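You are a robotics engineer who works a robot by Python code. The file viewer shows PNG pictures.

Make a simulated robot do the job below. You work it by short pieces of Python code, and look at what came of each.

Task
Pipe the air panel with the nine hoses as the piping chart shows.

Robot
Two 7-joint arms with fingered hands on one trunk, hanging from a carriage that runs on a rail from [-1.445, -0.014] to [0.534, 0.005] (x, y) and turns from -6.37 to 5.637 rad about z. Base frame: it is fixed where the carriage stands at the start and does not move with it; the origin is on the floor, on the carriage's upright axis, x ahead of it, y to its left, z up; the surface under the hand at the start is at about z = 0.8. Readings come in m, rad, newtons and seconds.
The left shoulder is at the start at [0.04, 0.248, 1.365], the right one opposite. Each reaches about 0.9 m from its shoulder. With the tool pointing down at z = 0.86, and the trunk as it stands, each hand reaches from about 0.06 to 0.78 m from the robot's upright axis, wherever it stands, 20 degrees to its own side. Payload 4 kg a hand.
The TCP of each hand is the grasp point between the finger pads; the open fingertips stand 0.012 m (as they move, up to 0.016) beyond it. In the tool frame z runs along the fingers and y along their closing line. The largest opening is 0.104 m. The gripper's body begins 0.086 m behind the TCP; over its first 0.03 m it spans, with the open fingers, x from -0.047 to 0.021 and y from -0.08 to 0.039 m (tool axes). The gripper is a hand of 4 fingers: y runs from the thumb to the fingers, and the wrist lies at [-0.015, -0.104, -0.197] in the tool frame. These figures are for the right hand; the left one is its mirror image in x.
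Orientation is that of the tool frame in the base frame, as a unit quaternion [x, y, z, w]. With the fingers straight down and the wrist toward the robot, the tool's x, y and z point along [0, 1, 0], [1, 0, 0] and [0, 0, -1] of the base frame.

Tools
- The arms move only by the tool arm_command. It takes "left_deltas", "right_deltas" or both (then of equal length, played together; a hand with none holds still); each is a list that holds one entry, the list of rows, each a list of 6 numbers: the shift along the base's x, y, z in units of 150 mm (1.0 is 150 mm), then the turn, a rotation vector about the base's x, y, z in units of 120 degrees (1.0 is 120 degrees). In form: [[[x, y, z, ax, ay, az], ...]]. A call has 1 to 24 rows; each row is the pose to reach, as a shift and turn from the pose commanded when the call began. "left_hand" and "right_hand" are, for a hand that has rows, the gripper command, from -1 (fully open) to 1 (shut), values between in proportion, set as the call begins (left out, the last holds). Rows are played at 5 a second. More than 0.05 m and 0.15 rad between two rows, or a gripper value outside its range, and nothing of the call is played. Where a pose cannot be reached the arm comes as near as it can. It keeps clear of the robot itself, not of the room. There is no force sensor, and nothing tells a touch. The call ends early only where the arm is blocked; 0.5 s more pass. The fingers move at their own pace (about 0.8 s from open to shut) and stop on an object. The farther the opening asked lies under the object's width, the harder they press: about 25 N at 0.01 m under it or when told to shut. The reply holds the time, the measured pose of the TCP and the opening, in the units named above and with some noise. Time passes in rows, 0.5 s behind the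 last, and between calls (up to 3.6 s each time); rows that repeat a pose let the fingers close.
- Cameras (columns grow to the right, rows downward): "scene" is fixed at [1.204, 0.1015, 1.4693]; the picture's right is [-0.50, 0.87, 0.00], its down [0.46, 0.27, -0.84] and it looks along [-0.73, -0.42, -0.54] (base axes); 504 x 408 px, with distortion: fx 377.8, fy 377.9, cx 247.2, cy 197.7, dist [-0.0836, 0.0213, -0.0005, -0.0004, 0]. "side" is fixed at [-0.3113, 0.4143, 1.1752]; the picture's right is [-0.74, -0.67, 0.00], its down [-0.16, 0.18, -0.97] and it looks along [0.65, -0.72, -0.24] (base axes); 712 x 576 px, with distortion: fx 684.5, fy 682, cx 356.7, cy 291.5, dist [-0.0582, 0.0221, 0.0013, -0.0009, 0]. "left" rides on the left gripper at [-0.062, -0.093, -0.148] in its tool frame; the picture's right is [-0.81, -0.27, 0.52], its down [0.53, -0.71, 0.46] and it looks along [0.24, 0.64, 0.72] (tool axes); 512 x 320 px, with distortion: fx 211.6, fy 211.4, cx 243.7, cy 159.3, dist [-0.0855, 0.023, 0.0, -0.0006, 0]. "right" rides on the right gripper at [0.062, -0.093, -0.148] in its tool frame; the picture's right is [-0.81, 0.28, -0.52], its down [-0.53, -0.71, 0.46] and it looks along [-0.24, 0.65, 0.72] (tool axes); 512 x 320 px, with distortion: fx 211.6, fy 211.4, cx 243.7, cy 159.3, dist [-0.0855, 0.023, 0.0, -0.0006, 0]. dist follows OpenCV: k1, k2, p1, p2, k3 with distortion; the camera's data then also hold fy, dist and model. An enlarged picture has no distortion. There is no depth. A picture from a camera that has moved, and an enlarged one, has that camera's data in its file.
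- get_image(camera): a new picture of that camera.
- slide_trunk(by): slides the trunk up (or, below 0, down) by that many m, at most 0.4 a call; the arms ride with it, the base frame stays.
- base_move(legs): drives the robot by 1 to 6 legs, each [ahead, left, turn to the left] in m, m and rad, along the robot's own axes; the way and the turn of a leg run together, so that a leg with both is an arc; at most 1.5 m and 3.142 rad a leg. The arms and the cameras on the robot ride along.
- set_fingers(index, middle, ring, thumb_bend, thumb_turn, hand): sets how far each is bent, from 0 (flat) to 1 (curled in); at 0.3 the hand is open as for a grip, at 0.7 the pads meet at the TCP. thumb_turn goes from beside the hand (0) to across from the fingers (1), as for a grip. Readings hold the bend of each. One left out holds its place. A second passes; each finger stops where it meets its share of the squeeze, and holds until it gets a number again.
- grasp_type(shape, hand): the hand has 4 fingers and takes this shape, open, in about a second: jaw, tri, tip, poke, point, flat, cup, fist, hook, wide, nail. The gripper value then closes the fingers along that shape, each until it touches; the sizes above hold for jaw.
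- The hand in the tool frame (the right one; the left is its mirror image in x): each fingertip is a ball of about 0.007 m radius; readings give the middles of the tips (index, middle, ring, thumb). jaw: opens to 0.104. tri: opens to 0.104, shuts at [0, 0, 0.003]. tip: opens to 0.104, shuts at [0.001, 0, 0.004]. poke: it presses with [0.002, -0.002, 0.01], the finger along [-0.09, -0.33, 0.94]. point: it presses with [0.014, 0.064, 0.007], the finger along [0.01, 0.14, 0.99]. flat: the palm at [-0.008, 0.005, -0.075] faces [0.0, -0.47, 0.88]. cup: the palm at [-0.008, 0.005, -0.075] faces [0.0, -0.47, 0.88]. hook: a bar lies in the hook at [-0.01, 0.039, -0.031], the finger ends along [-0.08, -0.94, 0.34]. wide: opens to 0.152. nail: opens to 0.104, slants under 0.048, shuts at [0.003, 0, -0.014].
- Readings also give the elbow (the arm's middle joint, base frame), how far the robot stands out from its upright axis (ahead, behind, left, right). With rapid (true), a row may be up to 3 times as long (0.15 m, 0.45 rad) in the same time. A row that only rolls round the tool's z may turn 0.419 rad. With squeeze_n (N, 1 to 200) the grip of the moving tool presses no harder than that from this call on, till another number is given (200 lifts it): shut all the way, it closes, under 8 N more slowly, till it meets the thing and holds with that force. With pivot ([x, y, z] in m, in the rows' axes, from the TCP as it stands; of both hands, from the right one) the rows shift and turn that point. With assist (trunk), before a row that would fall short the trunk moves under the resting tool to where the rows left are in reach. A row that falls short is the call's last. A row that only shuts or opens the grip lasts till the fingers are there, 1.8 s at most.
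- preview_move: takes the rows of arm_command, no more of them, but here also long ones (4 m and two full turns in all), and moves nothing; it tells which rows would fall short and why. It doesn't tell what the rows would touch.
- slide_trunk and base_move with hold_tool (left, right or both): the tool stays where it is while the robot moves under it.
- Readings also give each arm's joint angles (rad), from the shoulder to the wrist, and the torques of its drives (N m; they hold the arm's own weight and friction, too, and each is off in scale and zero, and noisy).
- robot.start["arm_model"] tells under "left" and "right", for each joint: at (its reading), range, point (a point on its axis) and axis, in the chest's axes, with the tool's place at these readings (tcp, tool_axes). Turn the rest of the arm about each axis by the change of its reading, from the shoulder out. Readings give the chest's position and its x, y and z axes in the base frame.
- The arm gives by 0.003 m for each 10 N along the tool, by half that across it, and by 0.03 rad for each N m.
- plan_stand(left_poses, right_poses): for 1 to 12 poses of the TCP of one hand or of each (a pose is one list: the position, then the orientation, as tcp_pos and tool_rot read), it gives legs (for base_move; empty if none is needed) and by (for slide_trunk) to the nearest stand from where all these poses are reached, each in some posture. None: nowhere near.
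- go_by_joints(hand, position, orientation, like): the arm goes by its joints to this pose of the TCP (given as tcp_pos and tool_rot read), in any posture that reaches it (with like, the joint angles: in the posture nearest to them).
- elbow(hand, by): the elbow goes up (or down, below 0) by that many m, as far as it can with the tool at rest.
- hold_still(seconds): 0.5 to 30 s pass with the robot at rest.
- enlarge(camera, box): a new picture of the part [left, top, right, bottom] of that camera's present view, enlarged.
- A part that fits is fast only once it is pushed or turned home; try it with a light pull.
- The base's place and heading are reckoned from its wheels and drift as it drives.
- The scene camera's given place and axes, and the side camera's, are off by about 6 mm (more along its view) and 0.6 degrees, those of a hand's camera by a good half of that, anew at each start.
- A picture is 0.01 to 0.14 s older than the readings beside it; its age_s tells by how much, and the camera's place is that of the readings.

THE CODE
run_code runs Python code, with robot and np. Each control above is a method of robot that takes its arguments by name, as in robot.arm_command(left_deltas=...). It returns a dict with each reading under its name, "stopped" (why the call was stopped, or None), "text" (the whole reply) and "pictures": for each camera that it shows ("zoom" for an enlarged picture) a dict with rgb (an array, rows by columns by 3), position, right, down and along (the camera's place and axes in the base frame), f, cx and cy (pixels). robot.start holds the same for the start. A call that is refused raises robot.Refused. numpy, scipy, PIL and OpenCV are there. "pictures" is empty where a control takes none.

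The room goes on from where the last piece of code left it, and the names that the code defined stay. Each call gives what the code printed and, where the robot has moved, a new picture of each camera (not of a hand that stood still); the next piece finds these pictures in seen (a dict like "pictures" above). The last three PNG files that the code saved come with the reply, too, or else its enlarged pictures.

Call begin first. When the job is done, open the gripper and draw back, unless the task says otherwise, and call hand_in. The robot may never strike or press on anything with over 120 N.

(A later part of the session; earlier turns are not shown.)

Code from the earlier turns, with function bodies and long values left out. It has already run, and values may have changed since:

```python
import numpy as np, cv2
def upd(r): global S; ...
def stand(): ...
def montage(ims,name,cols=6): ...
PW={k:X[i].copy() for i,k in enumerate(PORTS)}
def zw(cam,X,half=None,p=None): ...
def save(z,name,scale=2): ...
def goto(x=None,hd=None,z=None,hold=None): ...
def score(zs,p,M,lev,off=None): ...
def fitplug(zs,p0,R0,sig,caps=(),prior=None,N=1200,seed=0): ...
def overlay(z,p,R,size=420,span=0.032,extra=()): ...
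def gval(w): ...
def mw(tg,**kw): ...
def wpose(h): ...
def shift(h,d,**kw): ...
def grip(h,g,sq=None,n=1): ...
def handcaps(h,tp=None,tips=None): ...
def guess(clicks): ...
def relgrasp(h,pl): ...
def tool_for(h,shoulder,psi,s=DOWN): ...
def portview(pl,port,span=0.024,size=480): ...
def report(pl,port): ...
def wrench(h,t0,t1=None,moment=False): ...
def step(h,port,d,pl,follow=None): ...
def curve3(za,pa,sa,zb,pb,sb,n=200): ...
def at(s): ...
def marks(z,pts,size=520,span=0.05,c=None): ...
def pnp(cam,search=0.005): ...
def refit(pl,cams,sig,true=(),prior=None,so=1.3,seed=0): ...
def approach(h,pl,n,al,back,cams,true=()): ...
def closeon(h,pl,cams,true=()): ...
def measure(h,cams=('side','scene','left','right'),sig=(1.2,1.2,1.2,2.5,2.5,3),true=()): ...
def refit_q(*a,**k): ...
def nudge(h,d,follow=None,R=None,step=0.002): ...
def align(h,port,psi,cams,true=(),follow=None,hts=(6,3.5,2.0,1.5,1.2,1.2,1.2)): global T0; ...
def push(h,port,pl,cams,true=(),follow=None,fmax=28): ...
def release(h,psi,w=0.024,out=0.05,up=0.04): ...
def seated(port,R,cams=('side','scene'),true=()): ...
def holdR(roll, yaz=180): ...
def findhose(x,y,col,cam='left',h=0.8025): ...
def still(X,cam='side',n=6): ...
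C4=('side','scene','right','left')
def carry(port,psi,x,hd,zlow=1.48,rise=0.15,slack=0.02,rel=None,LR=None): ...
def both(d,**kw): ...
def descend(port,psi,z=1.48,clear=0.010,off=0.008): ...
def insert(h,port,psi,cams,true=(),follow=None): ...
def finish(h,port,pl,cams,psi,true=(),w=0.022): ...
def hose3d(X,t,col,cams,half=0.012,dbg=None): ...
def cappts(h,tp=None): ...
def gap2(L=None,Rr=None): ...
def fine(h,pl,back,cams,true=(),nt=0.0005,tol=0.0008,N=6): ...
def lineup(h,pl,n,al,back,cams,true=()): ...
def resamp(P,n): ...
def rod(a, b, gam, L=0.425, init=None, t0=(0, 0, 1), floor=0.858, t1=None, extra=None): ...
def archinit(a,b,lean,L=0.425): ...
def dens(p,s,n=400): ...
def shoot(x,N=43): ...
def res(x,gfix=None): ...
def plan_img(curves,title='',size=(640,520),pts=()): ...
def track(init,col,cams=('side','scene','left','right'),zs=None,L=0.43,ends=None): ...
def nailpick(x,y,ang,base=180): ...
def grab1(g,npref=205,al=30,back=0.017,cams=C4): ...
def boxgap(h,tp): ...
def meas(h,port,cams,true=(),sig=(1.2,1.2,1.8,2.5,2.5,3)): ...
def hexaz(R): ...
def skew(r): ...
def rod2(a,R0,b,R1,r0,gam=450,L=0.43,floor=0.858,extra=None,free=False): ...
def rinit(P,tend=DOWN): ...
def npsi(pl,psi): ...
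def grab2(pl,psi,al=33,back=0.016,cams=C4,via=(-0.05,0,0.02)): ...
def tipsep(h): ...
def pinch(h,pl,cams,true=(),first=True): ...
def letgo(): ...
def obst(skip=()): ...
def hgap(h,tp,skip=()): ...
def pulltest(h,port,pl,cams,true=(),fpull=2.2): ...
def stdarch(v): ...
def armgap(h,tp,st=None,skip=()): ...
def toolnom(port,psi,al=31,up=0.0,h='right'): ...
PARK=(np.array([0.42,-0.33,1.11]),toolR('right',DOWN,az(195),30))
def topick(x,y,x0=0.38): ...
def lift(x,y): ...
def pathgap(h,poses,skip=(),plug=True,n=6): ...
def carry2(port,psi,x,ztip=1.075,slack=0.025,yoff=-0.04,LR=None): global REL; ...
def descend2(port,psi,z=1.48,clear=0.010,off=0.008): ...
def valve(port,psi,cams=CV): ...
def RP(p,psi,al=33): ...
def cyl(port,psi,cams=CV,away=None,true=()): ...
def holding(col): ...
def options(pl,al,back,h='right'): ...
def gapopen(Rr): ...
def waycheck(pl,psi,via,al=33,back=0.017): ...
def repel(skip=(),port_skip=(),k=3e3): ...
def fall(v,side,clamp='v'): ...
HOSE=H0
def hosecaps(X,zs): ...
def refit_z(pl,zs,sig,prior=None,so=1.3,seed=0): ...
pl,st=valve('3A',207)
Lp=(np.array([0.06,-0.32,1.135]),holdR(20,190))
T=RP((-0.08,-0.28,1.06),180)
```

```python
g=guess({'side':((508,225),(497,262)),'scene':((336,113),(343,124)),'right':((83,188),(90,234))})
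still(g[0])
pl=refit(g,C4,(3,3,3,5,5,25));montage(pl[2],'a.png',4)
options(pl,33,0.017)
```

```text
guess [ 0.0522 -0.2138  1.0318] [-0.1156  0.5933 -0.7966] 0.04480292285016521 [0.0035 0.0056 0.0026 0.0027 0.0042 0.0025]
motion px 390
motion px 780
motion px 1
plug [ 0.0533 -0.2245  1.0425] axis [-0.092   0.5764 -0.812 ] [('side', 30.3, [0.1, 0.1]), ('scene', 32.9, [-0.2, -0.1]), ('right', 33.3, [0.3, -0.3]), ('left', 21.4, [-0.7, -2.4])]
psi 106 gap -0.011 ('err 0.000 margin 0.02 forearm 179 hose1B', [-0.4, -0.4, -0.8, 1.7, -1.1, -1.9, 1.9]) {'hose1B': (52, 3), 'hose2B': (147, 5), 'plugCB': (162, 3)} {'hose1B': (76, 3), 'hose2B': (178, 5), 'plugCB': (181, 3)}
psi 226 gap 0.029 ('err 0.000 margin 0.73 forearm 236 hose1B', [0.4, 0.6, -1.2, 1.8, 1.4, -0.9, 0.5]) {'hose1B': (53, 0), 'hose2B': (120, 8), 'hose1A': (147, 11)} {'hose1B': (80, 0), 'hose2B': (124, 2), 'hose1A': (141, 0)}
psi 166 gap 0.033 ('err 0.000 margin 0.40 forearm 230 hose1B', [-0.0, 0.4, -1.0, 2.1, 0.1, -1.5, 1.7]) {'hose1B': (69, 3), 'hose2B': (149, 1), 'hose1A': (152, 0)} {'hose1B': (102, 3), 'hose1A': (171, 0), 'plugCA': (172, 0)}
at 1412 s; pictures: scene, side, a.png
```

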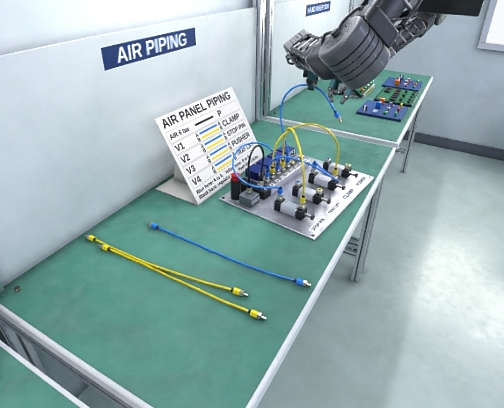

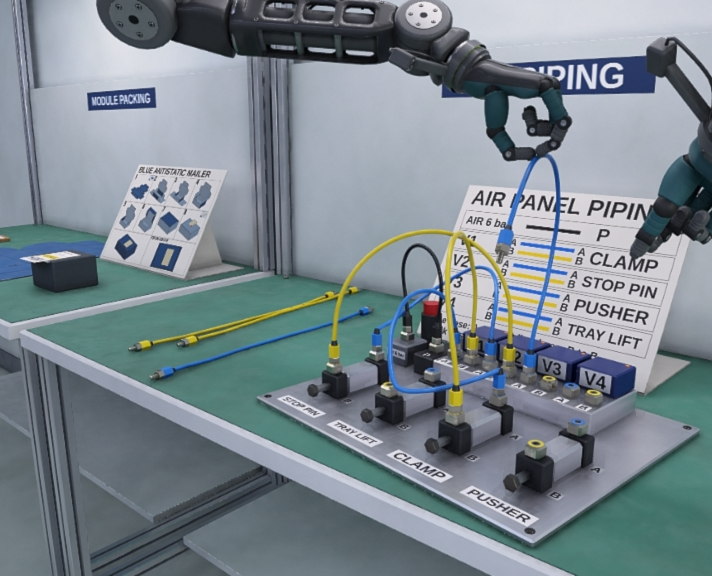

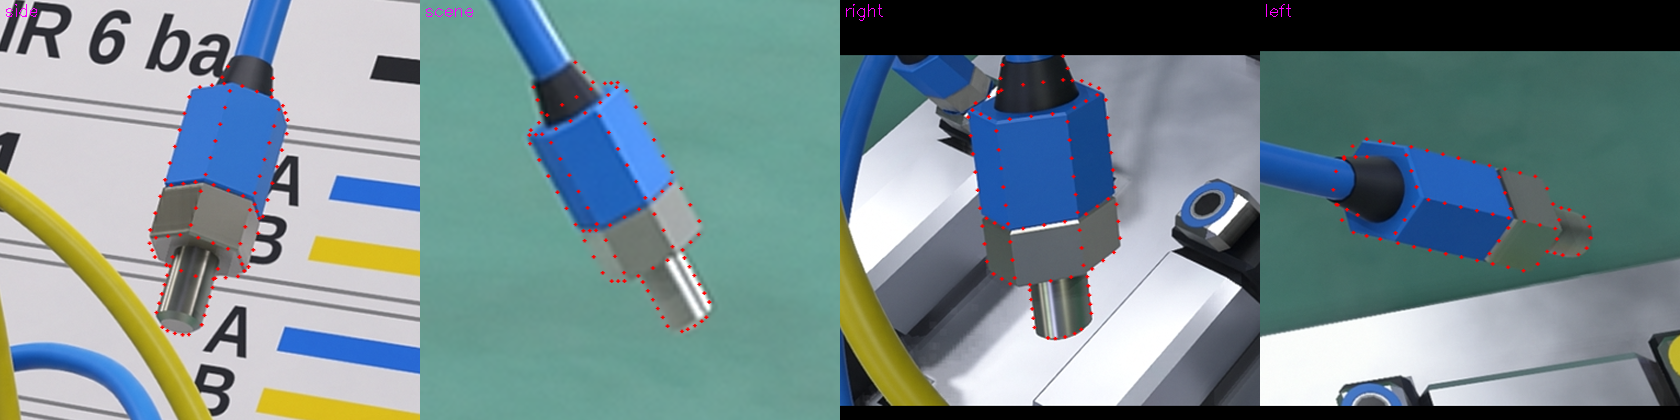

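```python
via=np.array([-0.04,-0.01,0.0])
if waycheck(pl,166,via):
    pl,ok=grab2(pl,166,33,0.017,via=via)
    if ok: i1=list(pl[2]);montage(i1+letgo(),'a.png',4)
```

```text
hands 0.033 open 0.033 hoses (69, 'hose1B', 'part', 3, 'leg', 2) ('err 0.000 margin 0.25 forearm 282 hose1B', [0.0, 0.7, -1.0, 2.3, 0.3, -1.4, 1.7])
gap 0.0330646377409263 0.04828282580122434
right at [ 0.0215 -0.2296  1.0665] err mm [ 1.   0.3 -0.1] deg [-0.39  0.29 -0.16] open 0.0235
plug [ 0.0533 -0.2248  1.0426] axis [-0.0956  0.5751 -0.8125] [('side', 31.0, [-0.0, -0.0]), ('scene', 33.6, [0.0, -0.0]), ('right', 21.0, [0.1, 0.4]), ('left', 20.8, [-1.0, -3.0])]
plug [ 0.0533 -0.2247  1.0425] axis [-0.0928  0.5729 -0.8143] [('side', 26.1, [-0.0, 0.0]), ('scene', 31.1, [-0.0, 0.1]), ('right', 15.8, [0.5, 2.3]), ('left', 21.9, [-0.5, -2.4])]
plug [ 0.0538 -0.2248  1.0422] axis [-0.0874  0.5752 -0.8133] [('side', 29.3, [-0.1, 0.0]), ('scene', 30.8, [0.0, -0.0]), ('right', 16.0, [0.4, -0.2]), ('left', 17.1, [-0.5, -2.6])]
pinch centre rel. shoulder: back 13.8 n 2.3 y -1.7 | alpha 32.7 skew -0.2 roll 0.1
cmd [ 0.9 -1.8  0.6] moved [-0.3 -2.   3.3]
pinch centre rel. shoulder: back 18.2 n 1.6 y -1.1 | alpha 32.6 skew -0.4 roll 0.3
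cmd [ 0.4 -0.3 -0.9] moved [ 1.2 -0.4 -3.2]
pinch centre rel. shoulder: back 16.1 n -0.4 y 0.9 | alpha 32.9 skew -0.1 roll 0.8
cmd [-0.5  0.1  0.1] moved [0.  0.1 0.1]
pinch centre rel. shoulder: back 16.0 n -0.2 y 0.6 | alpha 32.9 skew 0.3 roll 1.0
right open 0.0038 [[0.0013, 0.0108, 0.0048], [0.0003, -0.014, 0.0035]] dev [ 0.  -0.1  0.1]
right open 0.0039 [[0.0013, 0.0105, 0.0048], [-0.0004, -0.0126, 0.0032]] dev [ 0.   0.  -0.1]
right open 0.0033 [[0.0013, 0.0105, 0.0048], [0.0, -0.0118, 0.0028]] dev [0. 0. 0.]
plug [ 0.0543 -0.2248  1.0421] axis [-0.083   0.5929 -0.801 ] [('side', 25.9, [-0.0, 0.0]), ('scene', 25.4, [-0.0, -0.0]), ('right', 3.9, [1.4, 1.3]), ('left', 13.8, [-0.1, -2.5])]
pinch centre rel. shoulder: back 16.6 n -0.5 y 0.4 | alpha 32.8 skew -1.6 roll 8.2
OK
left open 0.0498 [[-0.0003, 0.032, -0.012], [-0.0011, -0.0329, -0.0133]] dev [0.  0.  0.1]
at 1427 s; pictures: scene, right, left, side, a.png
```

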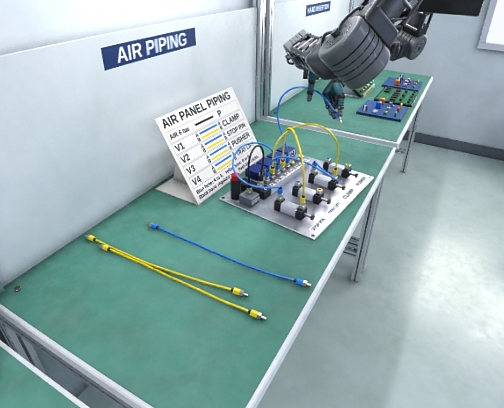

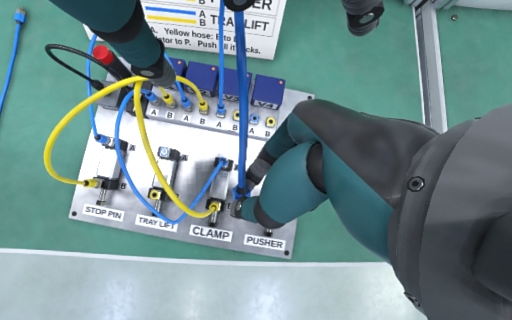

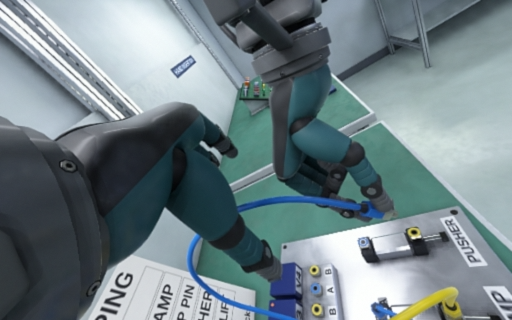

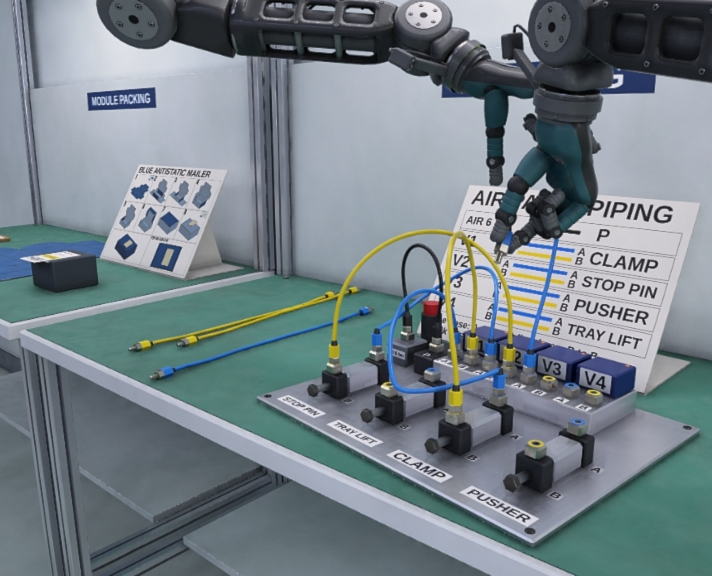

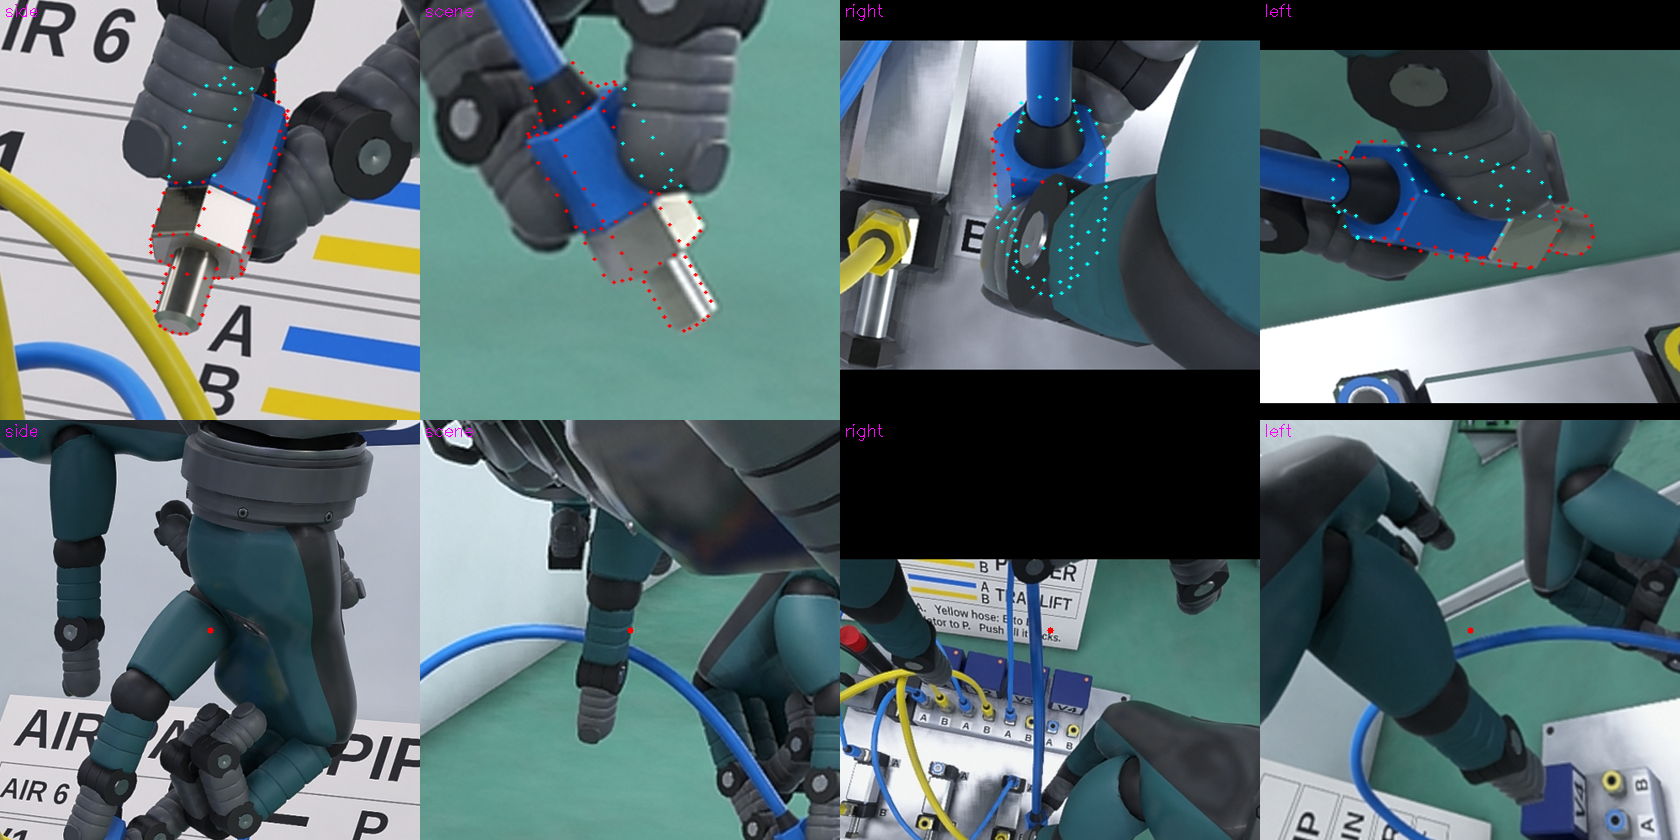

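```python
shift('left',[0.01,-0.01,0.07],step=0.012,quiet=True);grip('left',gval(0.03),200,n=3)
t1=tool_for('right',np.array([-0.005,-0.25,0.97]),178);t2=tool_for('right',PW['PA']+[0,0,0.06],182);t3=tool_for('right',PW['PA']+[0,0,0.022],182)
print(pathgap('right',[wpose('right'),t1,t2,t3]),armgap('right',t3))
mw({'right':t1},step=0.010,rstep=0.05,quiet=True)
mw({'right':t2},step=0.010,rstep=0.05,quiet=True)
mw({'right':t3,'left':(np.array([0.09,-0.37,1.18]),holdR(15,190))},step=0.008,hold=1)
pl=measure('right',sig=(2,2,2,3,3,4));report(pl,'PA')
montage(portview(pl,'PA',size=420),'a.png',4)
```

```text
left open 0.0317 [[-0.001, 0.022, 0.0046], [0.0001, -0.022, 0.0022]] dev [-0.3  0.1 -0.2]
(67, 'hose1B', 'part', 18, 'leg', 0) ('err 0.000 margin 0.77 forearm 227 hose1B', [-0.4, 0.5, -0.7, 1.6, -0.5, -0.2, 1.5])
right at [-0.0318 -0.2707  0.8963] err mm [-0.8  0.2  0.4] deg [-0.14 -0.14 -0.26] open 0.0023
left at [ 0.089  -0.3712  1.1789] err mm [-1.7 -0.9 -0.7] deg [ 0.11  0.35 -0.2 ] open 0.0317
plug [-0.0279 -0.2691  0.876 ] axis [-0.0021  0.0151 -0.9999] [('side', 11.8, [-0.0, -0.0]), ('scene', 17.4, [-0.0, 0.1]), ('left', 10.7, [-0.9, -1.7]), ('right', 5.1, [0.5, 0.4])]
== tip-port mm x -0.03 y 1.49 z 8.42 | tilt x -0.1 y 0.9 deg | shoulder gap 20.42
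at 1440 s; pictures: scene, right, left, side, a.png
```

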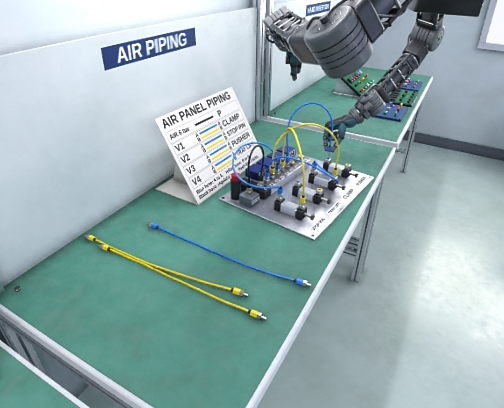

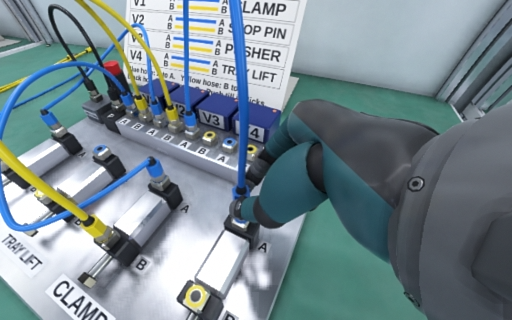

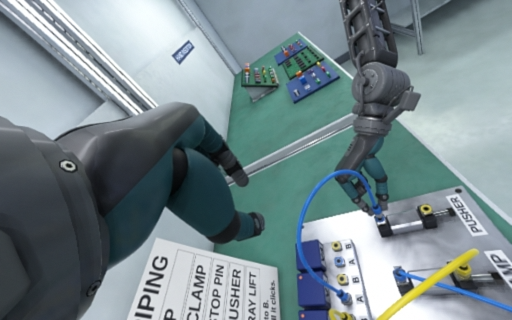

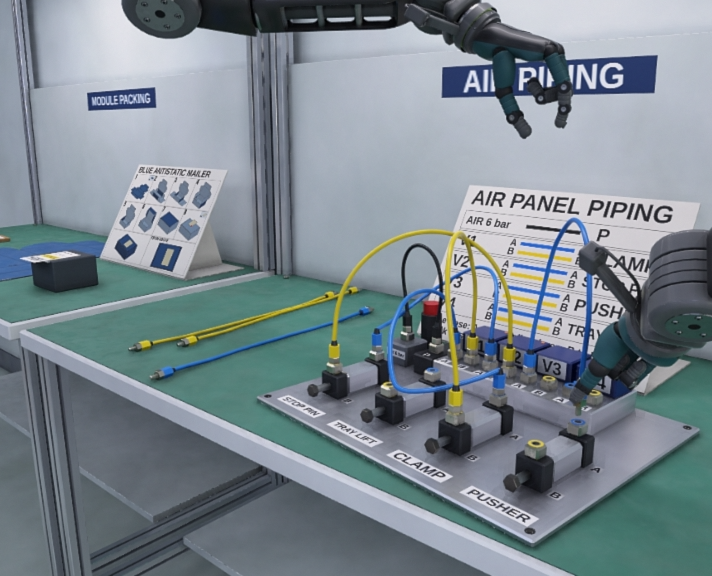

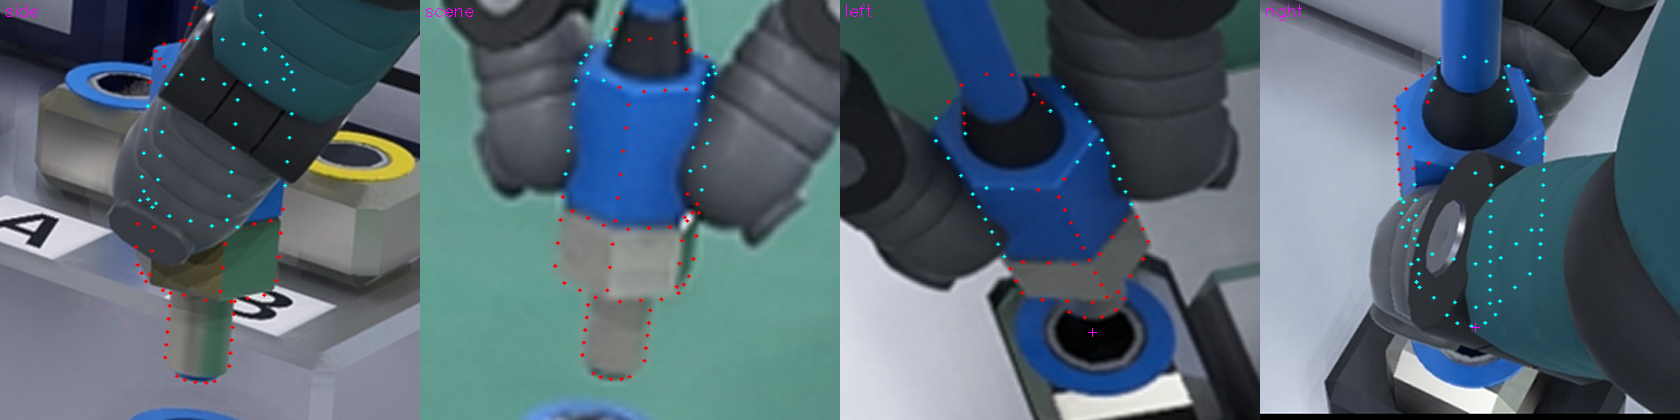

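```python
pl,st=cyl('PA',182,away=182)
```

```text
tip -0.48  0.36   7.06 tilt  0.5  1.3  [('side', 11.1, [-0.0, 0.0]), ('scene', 16.6, [-0.0, 0.0]), ('left', 11.1, [0.4, -2.3])]
   tip  0.24 -1.07   3.96 tilt  0.1 -1.2  [('side', 10.5, [-0.0, 0.0]), ('scene', 16.5, [-0.0, -0.0]), ('left', 10.9, [0.5, -2.1])]
   tip  0.03  0.14   1.51 tilt -0.6 -1.1  [('side', 11.7, [-0.0, 0.0]), ('scene', 18.1, [-0.0, 0.0]), ('left', 10.8, [0.4, -2.4])]
cmd [-0.  -0.1 -3.5] moved [ 0.8  0.6 -3.5] F [-0.6  0.1  1.5]   tip -0.20  0.03  -1.78 tilt -0.3 -1.6  [('side', 9.3, [-0.0, 0.0]), ('scene', 16.0, [-0.1, -0.0]), ('left', 9.8, [0.4, -2.4])]
cmd [ 0.2 -0.  -2.5] moved [-1.6 -1.1 -1.4] F [-2.3  1.1  5.5]   tip -0.12 -0.05  -2.35 tilt  0.1 -1.5  [('side', 10.1, [-0.0, -0.0]), ('scene', 15.2, [-0.0, 0.0]), ('left', 11.8, [0.4, -2.1])]
cmd [ 0.1  0.  -2.5] moved [-0.5  0.  -1.8] F [-2.   1.5  7.5]   tip -0.27  0.11  -3.90 tilt -0.9 -0.7  [('side', 9.9, [-0.0, -0.0]), ('scene', 15.4, [-0.0, 0.0]), ('left', 11.7, [0.6, -2.0])]
cmd [-0.1 -0.4 -3. ] moved [ 0.6 -0.5 -3. ] F [-1.1  1.9  8.4]   tip -0.00 -0.03  -6.30 tilt  0.1 -0.5  [('side', 8.9, [-0.1, 0.1]), ('scene', 15.9, [-0.0, -0.0]), ('left', 11.6, [0.3, -2.2])]
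cmd [ 0.  -0.2 -3. ] moved [ 0.3 -1.3 -0.1] F [-3.1  2.5 14.4]   tip -0.05  0.12  -7.46 tilt -0.9  0.7  [('side', 10.1, [-0.1, 0.0]), ('scene', 14.5, [-0.0, -0.1]), ('left', 11.8, [0.2, -2.0])]
cmd [-0.3  0.2 -3. ] moved [-1.4  0.7 -4.6] F [-3.6  2.4 14.3]   tip  0.08  0.18 -11.21 tilt  0.2  0.3  [('side', 9.8, [-0.0, 0.0]), ('scene', 15.3, [-0.0, -0.0]), ('left', 11.0, [0.5, -1.6])]
cmd [ 0. -0. -3.] moved [0.3 0.  0.1] F [-3.   1.2 16.2]   tip  0.26 -0.30 -12.64 tilt  0.5 -0.6  [('side', 10.1, [0.0, -0.0]), ('scene', 14.8, [-0.1, 0.1]), ('left', 10.5, [0.2, -2.2])]
home
seat F [-0.9  0.8 15.8]   tip -0.09 -0.09 -12.44 tilt  0.2 -0.5  [('side', 9.5, [-0.1, 0.0]), ('scene', 15.8, [-0.1, -0.0]), ('left', 9.6, [0.5, -2.0])]
up 6.0 F [-0.8  0.3  8.1]; up 4.5 F [ 0.4 -0.3 -1. ]; up 1.1 F [-0.6  1.1 -1.6]; up 1.1 F [-0.9  1.6 -4.7]; 
   tip  0.04 -0.28 -11.25 tilt  1.2 -3.8  [('side', 7.5, [0.0, -0.0]), ('scene', 14.0, [0.0, 0.0]), ('left', 7.0, [0.1, -1.3])]
   tip  0.45 -0.65 -11.25 tilt  3.0 -4.3  [('side', 9.0, [0.0, 0.0]), ('scene', 13.9, [-0.0, 0.0]), ('left', 8.7, [0.7, -1.6])]
reseat F [ 0.3 -0.3  4.8] HELD
held
final F [-0.6  0.2  9.7]   tip  0.31  0.08 -11.75 tilt  2.3 -0.0  [('side', 9.6, [-0.1, 0.1]), ('scene', 14.3, [-0.0, -0.0]), ('left', 11.0, [0.2, -1.5])]
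right open 0.0206 [[0.0002, 0.0174, 0.0039], [-0.0001, -0.0186, 0.0031]] dev [1.5 2.7 0.7]
PA gap 0.07 plug [-0.0285 -0.27    0.8556] axis [ 0.027   0.0012 -0.9996] [('side', 22.9, [-0.0, 0.1]), ('scene', 27.1, [-0.0, -0.0]), ('left', 24.5, [0.4, -1.9])]
at 1461 s; pictures: scene, right, side, a.png
```

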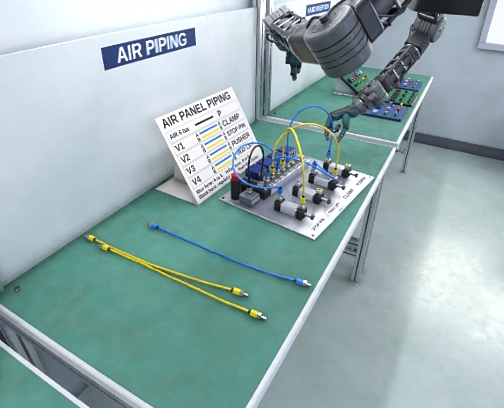

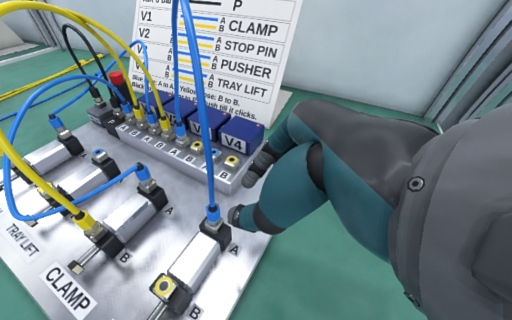

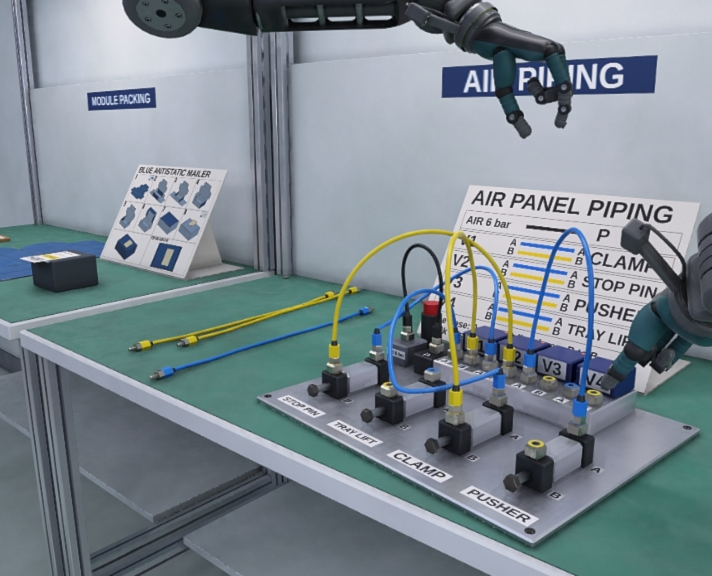

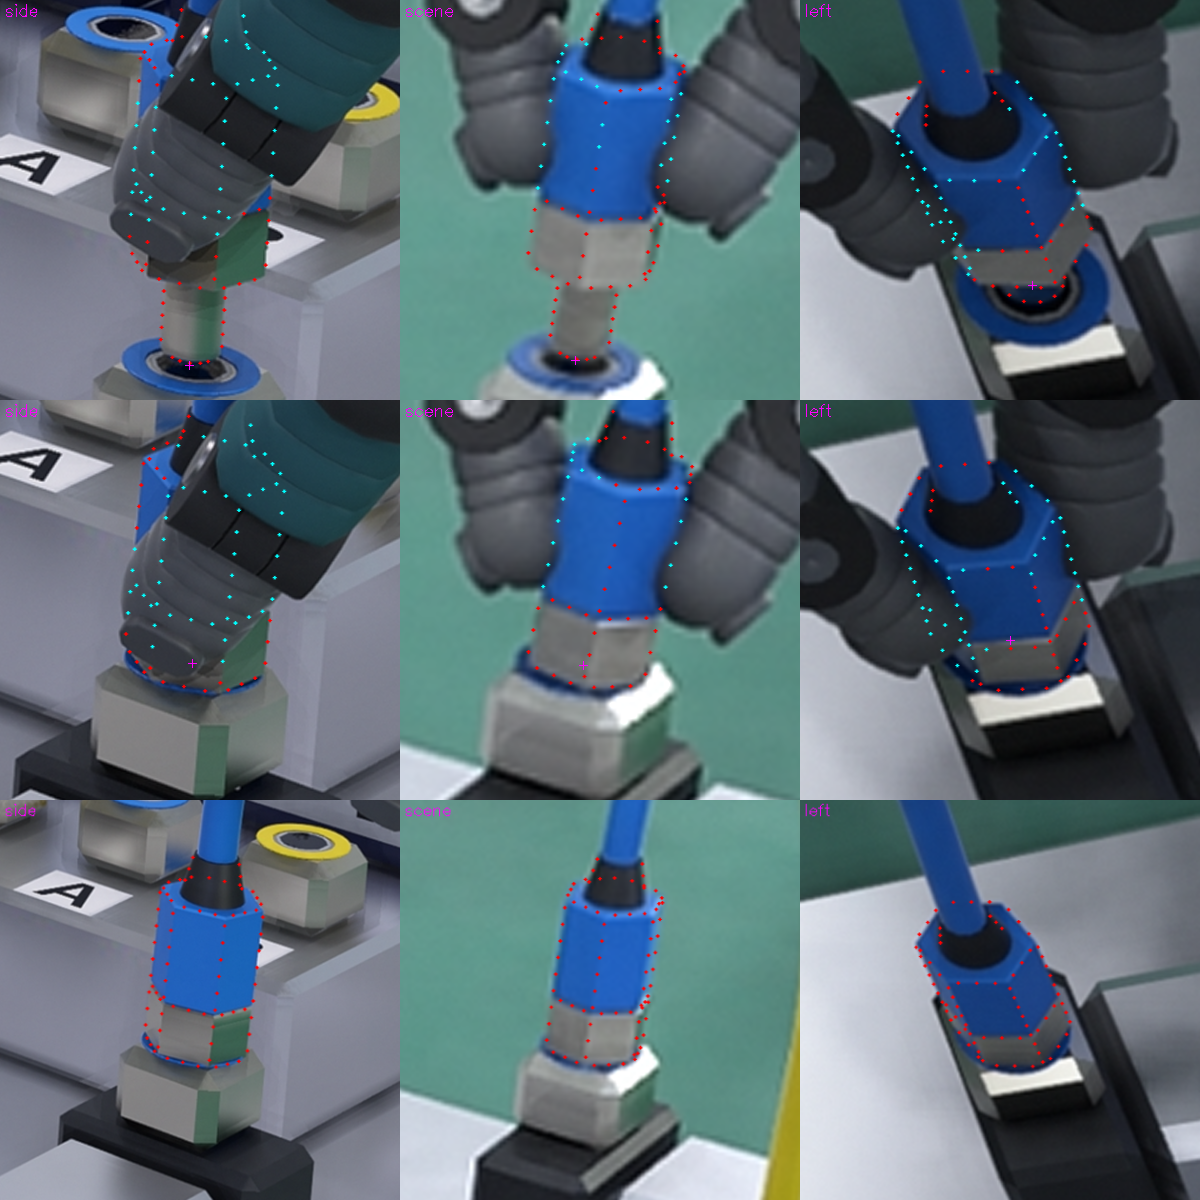

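```python
shift('right',[-0.05,-0.02,0.04],step=0.02,quiet=True)
P,ims=track(stdarch('3A'),'A');HOSE['3A']=P;print(np.round(P[::4],3).tolist());montage(ims,'b.png',4)
shift('right',[-0.01,-0.02,0.08],step=0.025,quiet=True)
print(pathgap('right',[(wpose('right')[0]+[0,0,0.095],wpose('right')[1]),(PARK[0]+[stand()[0]-0.38,0,0.135],PARK[1])],plug=False))
shift('left',[0.08,0,0.0],quiet=True)
topick(0.707,-0.29)
save(zw('scene',np.array([0.71,-0.56,0.803]),half=55),'c.png',2)
```

```text
[[0.093, -0.381, 0.888], [0.085, -0.388, 0.959], [0.065, -0.377, 1.026], [0.019, -0.335, 1.057], [-0.02, -0.285, 1.028], [-0.035, -0.267, 0.961], [-0.029, -0.27, 0.89]]
(125, 'hose3A', 'part', 0, 'leg', 0)
stand [ -0.0006 -85.1355   1.6331] [0.0022, -0.0013, -1.486]
left open 0.0184 [[-0.0035, 0.0159, -0.014], [-0.0023, -0.0159, -0.0148]] dev [0.1 0.  0. ]
stand [  0.3869 -84.7848   1.5025] [0.3881, 0.001, -1.476]
left at [ 0.7078 -0.2896  0.8575] err mm [-1.9  0.7 -2.1] deg [ 0.16  0.   -0.  ] open 0.0181
at 1478 s; pictures: scene, right, left, side, b.png, a.png, c.png
```

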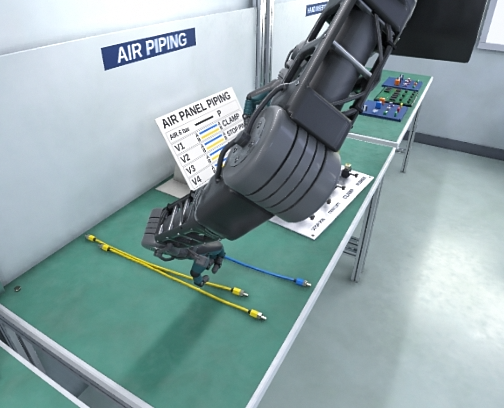

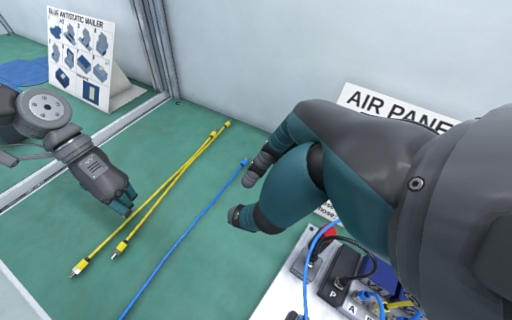

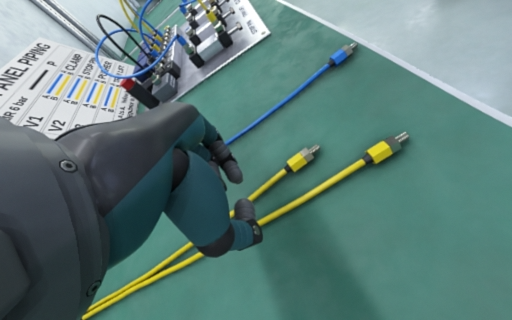

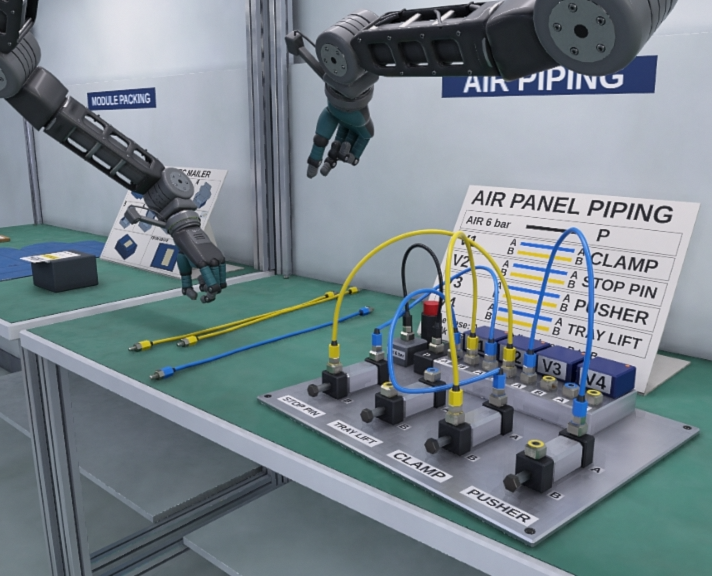

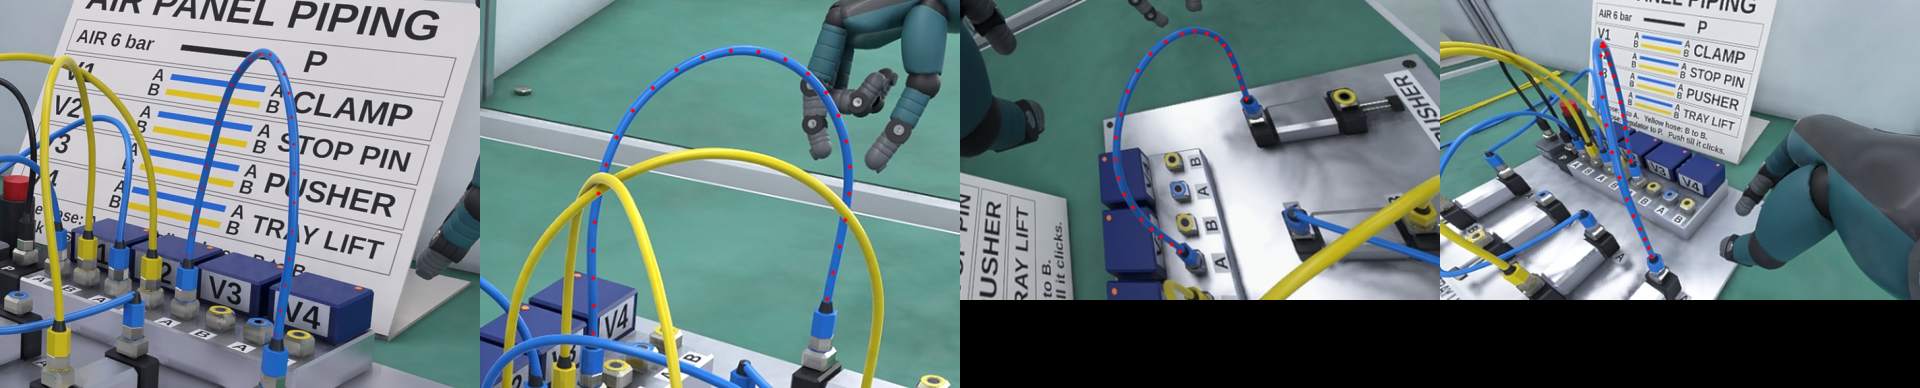

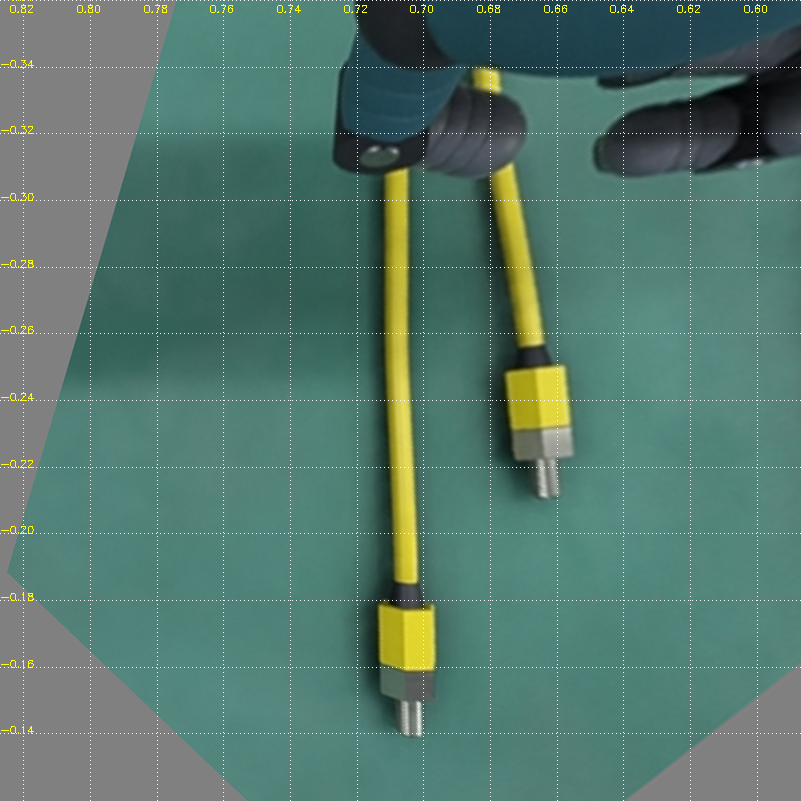

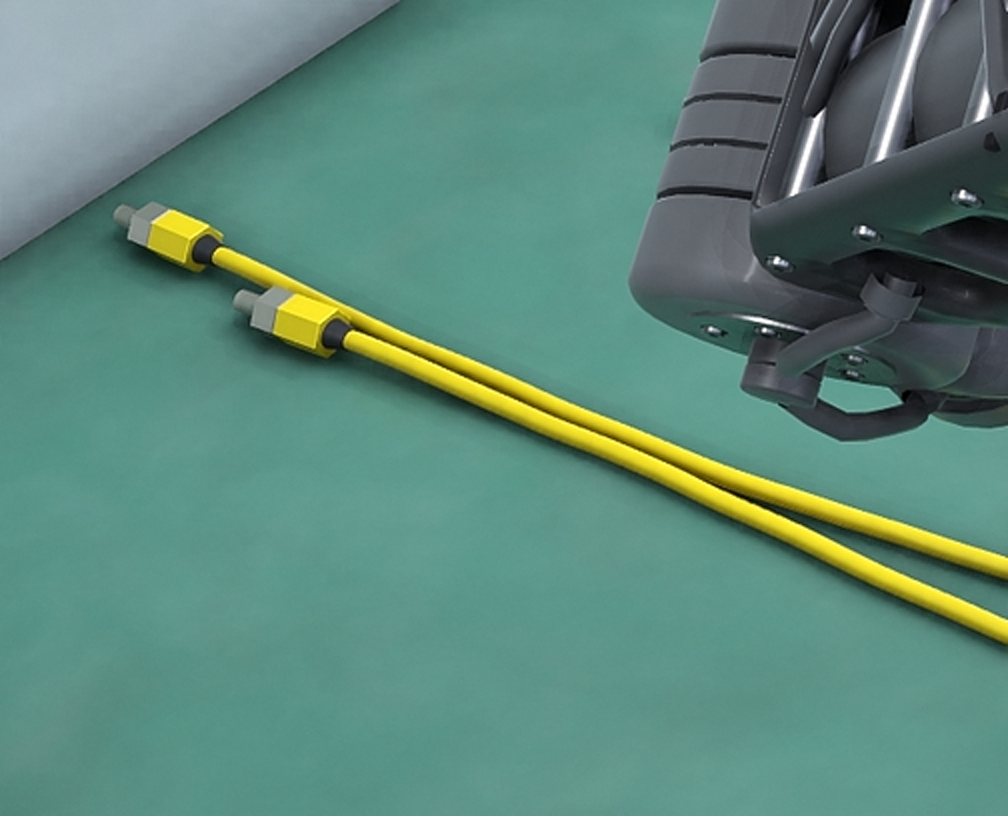

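```python
import inspect
x,ang=findhose(0.708,-0.29,'B'); print(x,ang)
```

```text
hose x 0.7092 dir -0.1 n 22
0.7091666570023903 -0.11608158942490296
at 1478 s; pictures: 3035_zoom.png
```

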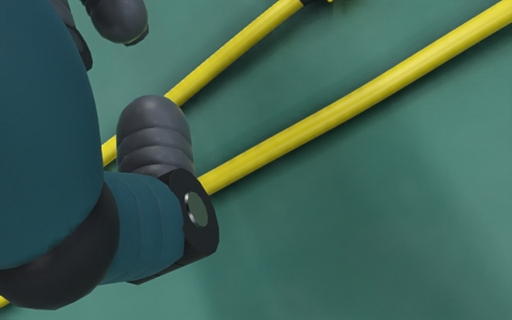

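```python
nailpick(x,-0.29,ang)
ok=holding('B'); print(ok)
```

```text
left at [ 0.7096 -0.2903  0.8026] err mm [0.1 2.6 2.8] deg [-0.16 -0.32 -0.12] open 0.0181
z 0.7983 lag -2.3 [-0.1  0.1 -0. ]
z 0.7966 lag -2.0 [ 0.4 -0.   1.2]
z 0.7965 lag -0.1 [-0.1  0.1  0.6]
z 0.7936 lag -1.0 [-0.2  1.2  6.4]
left open 0.001 [[-0.003, 0.01, -0.0136], [-0.0021, -0.0056, -0.0147]] dev [ 1.7 -1.1  0.7]
left at [ 0.7087 -0.2916  0.8512] err mm [ 0.1  0.3 -3.1] deg [ 0.   -0.32 -0.08] open 0.0008
[-0.003, 0.01, -0.0136] [-0.0021, -0.0056, -0.0147]
hose at nails 0.57
True
at 1488 s; pictures: scene, left, side, a.png
```

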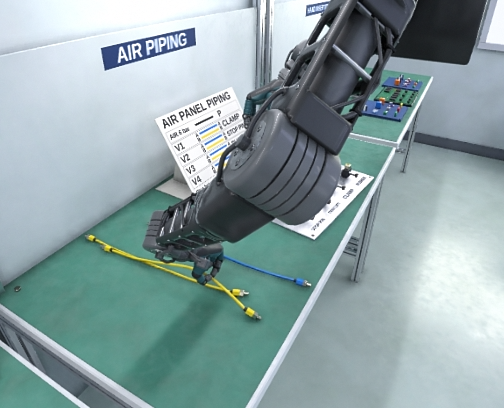

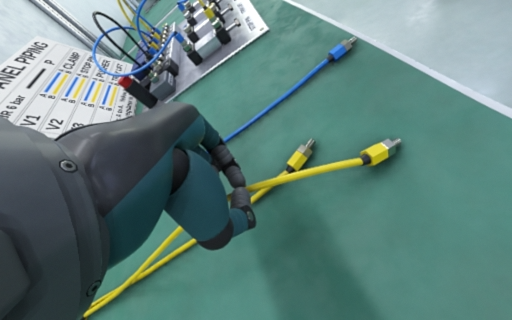

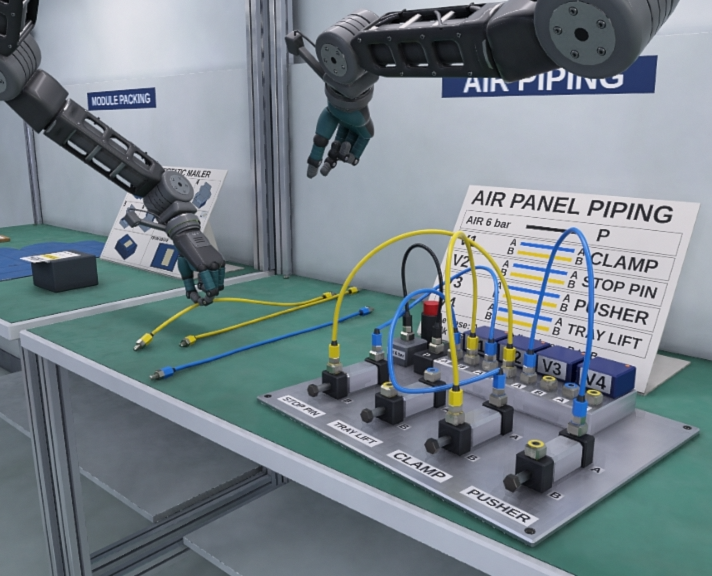

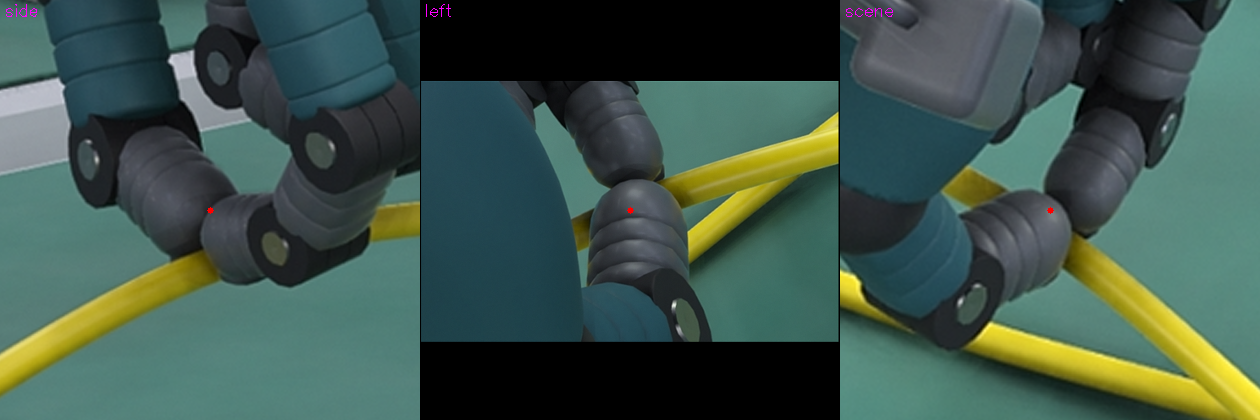

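```python
print(lift(x,-0.29))
```

```text
[ 0.6064 -0.2914  1.2397] [-0.003, 0.01, -0.0136] [-0.0021, -0.0056, -0.0147]
True
at 1520 s; pictures: scene, left, side
```

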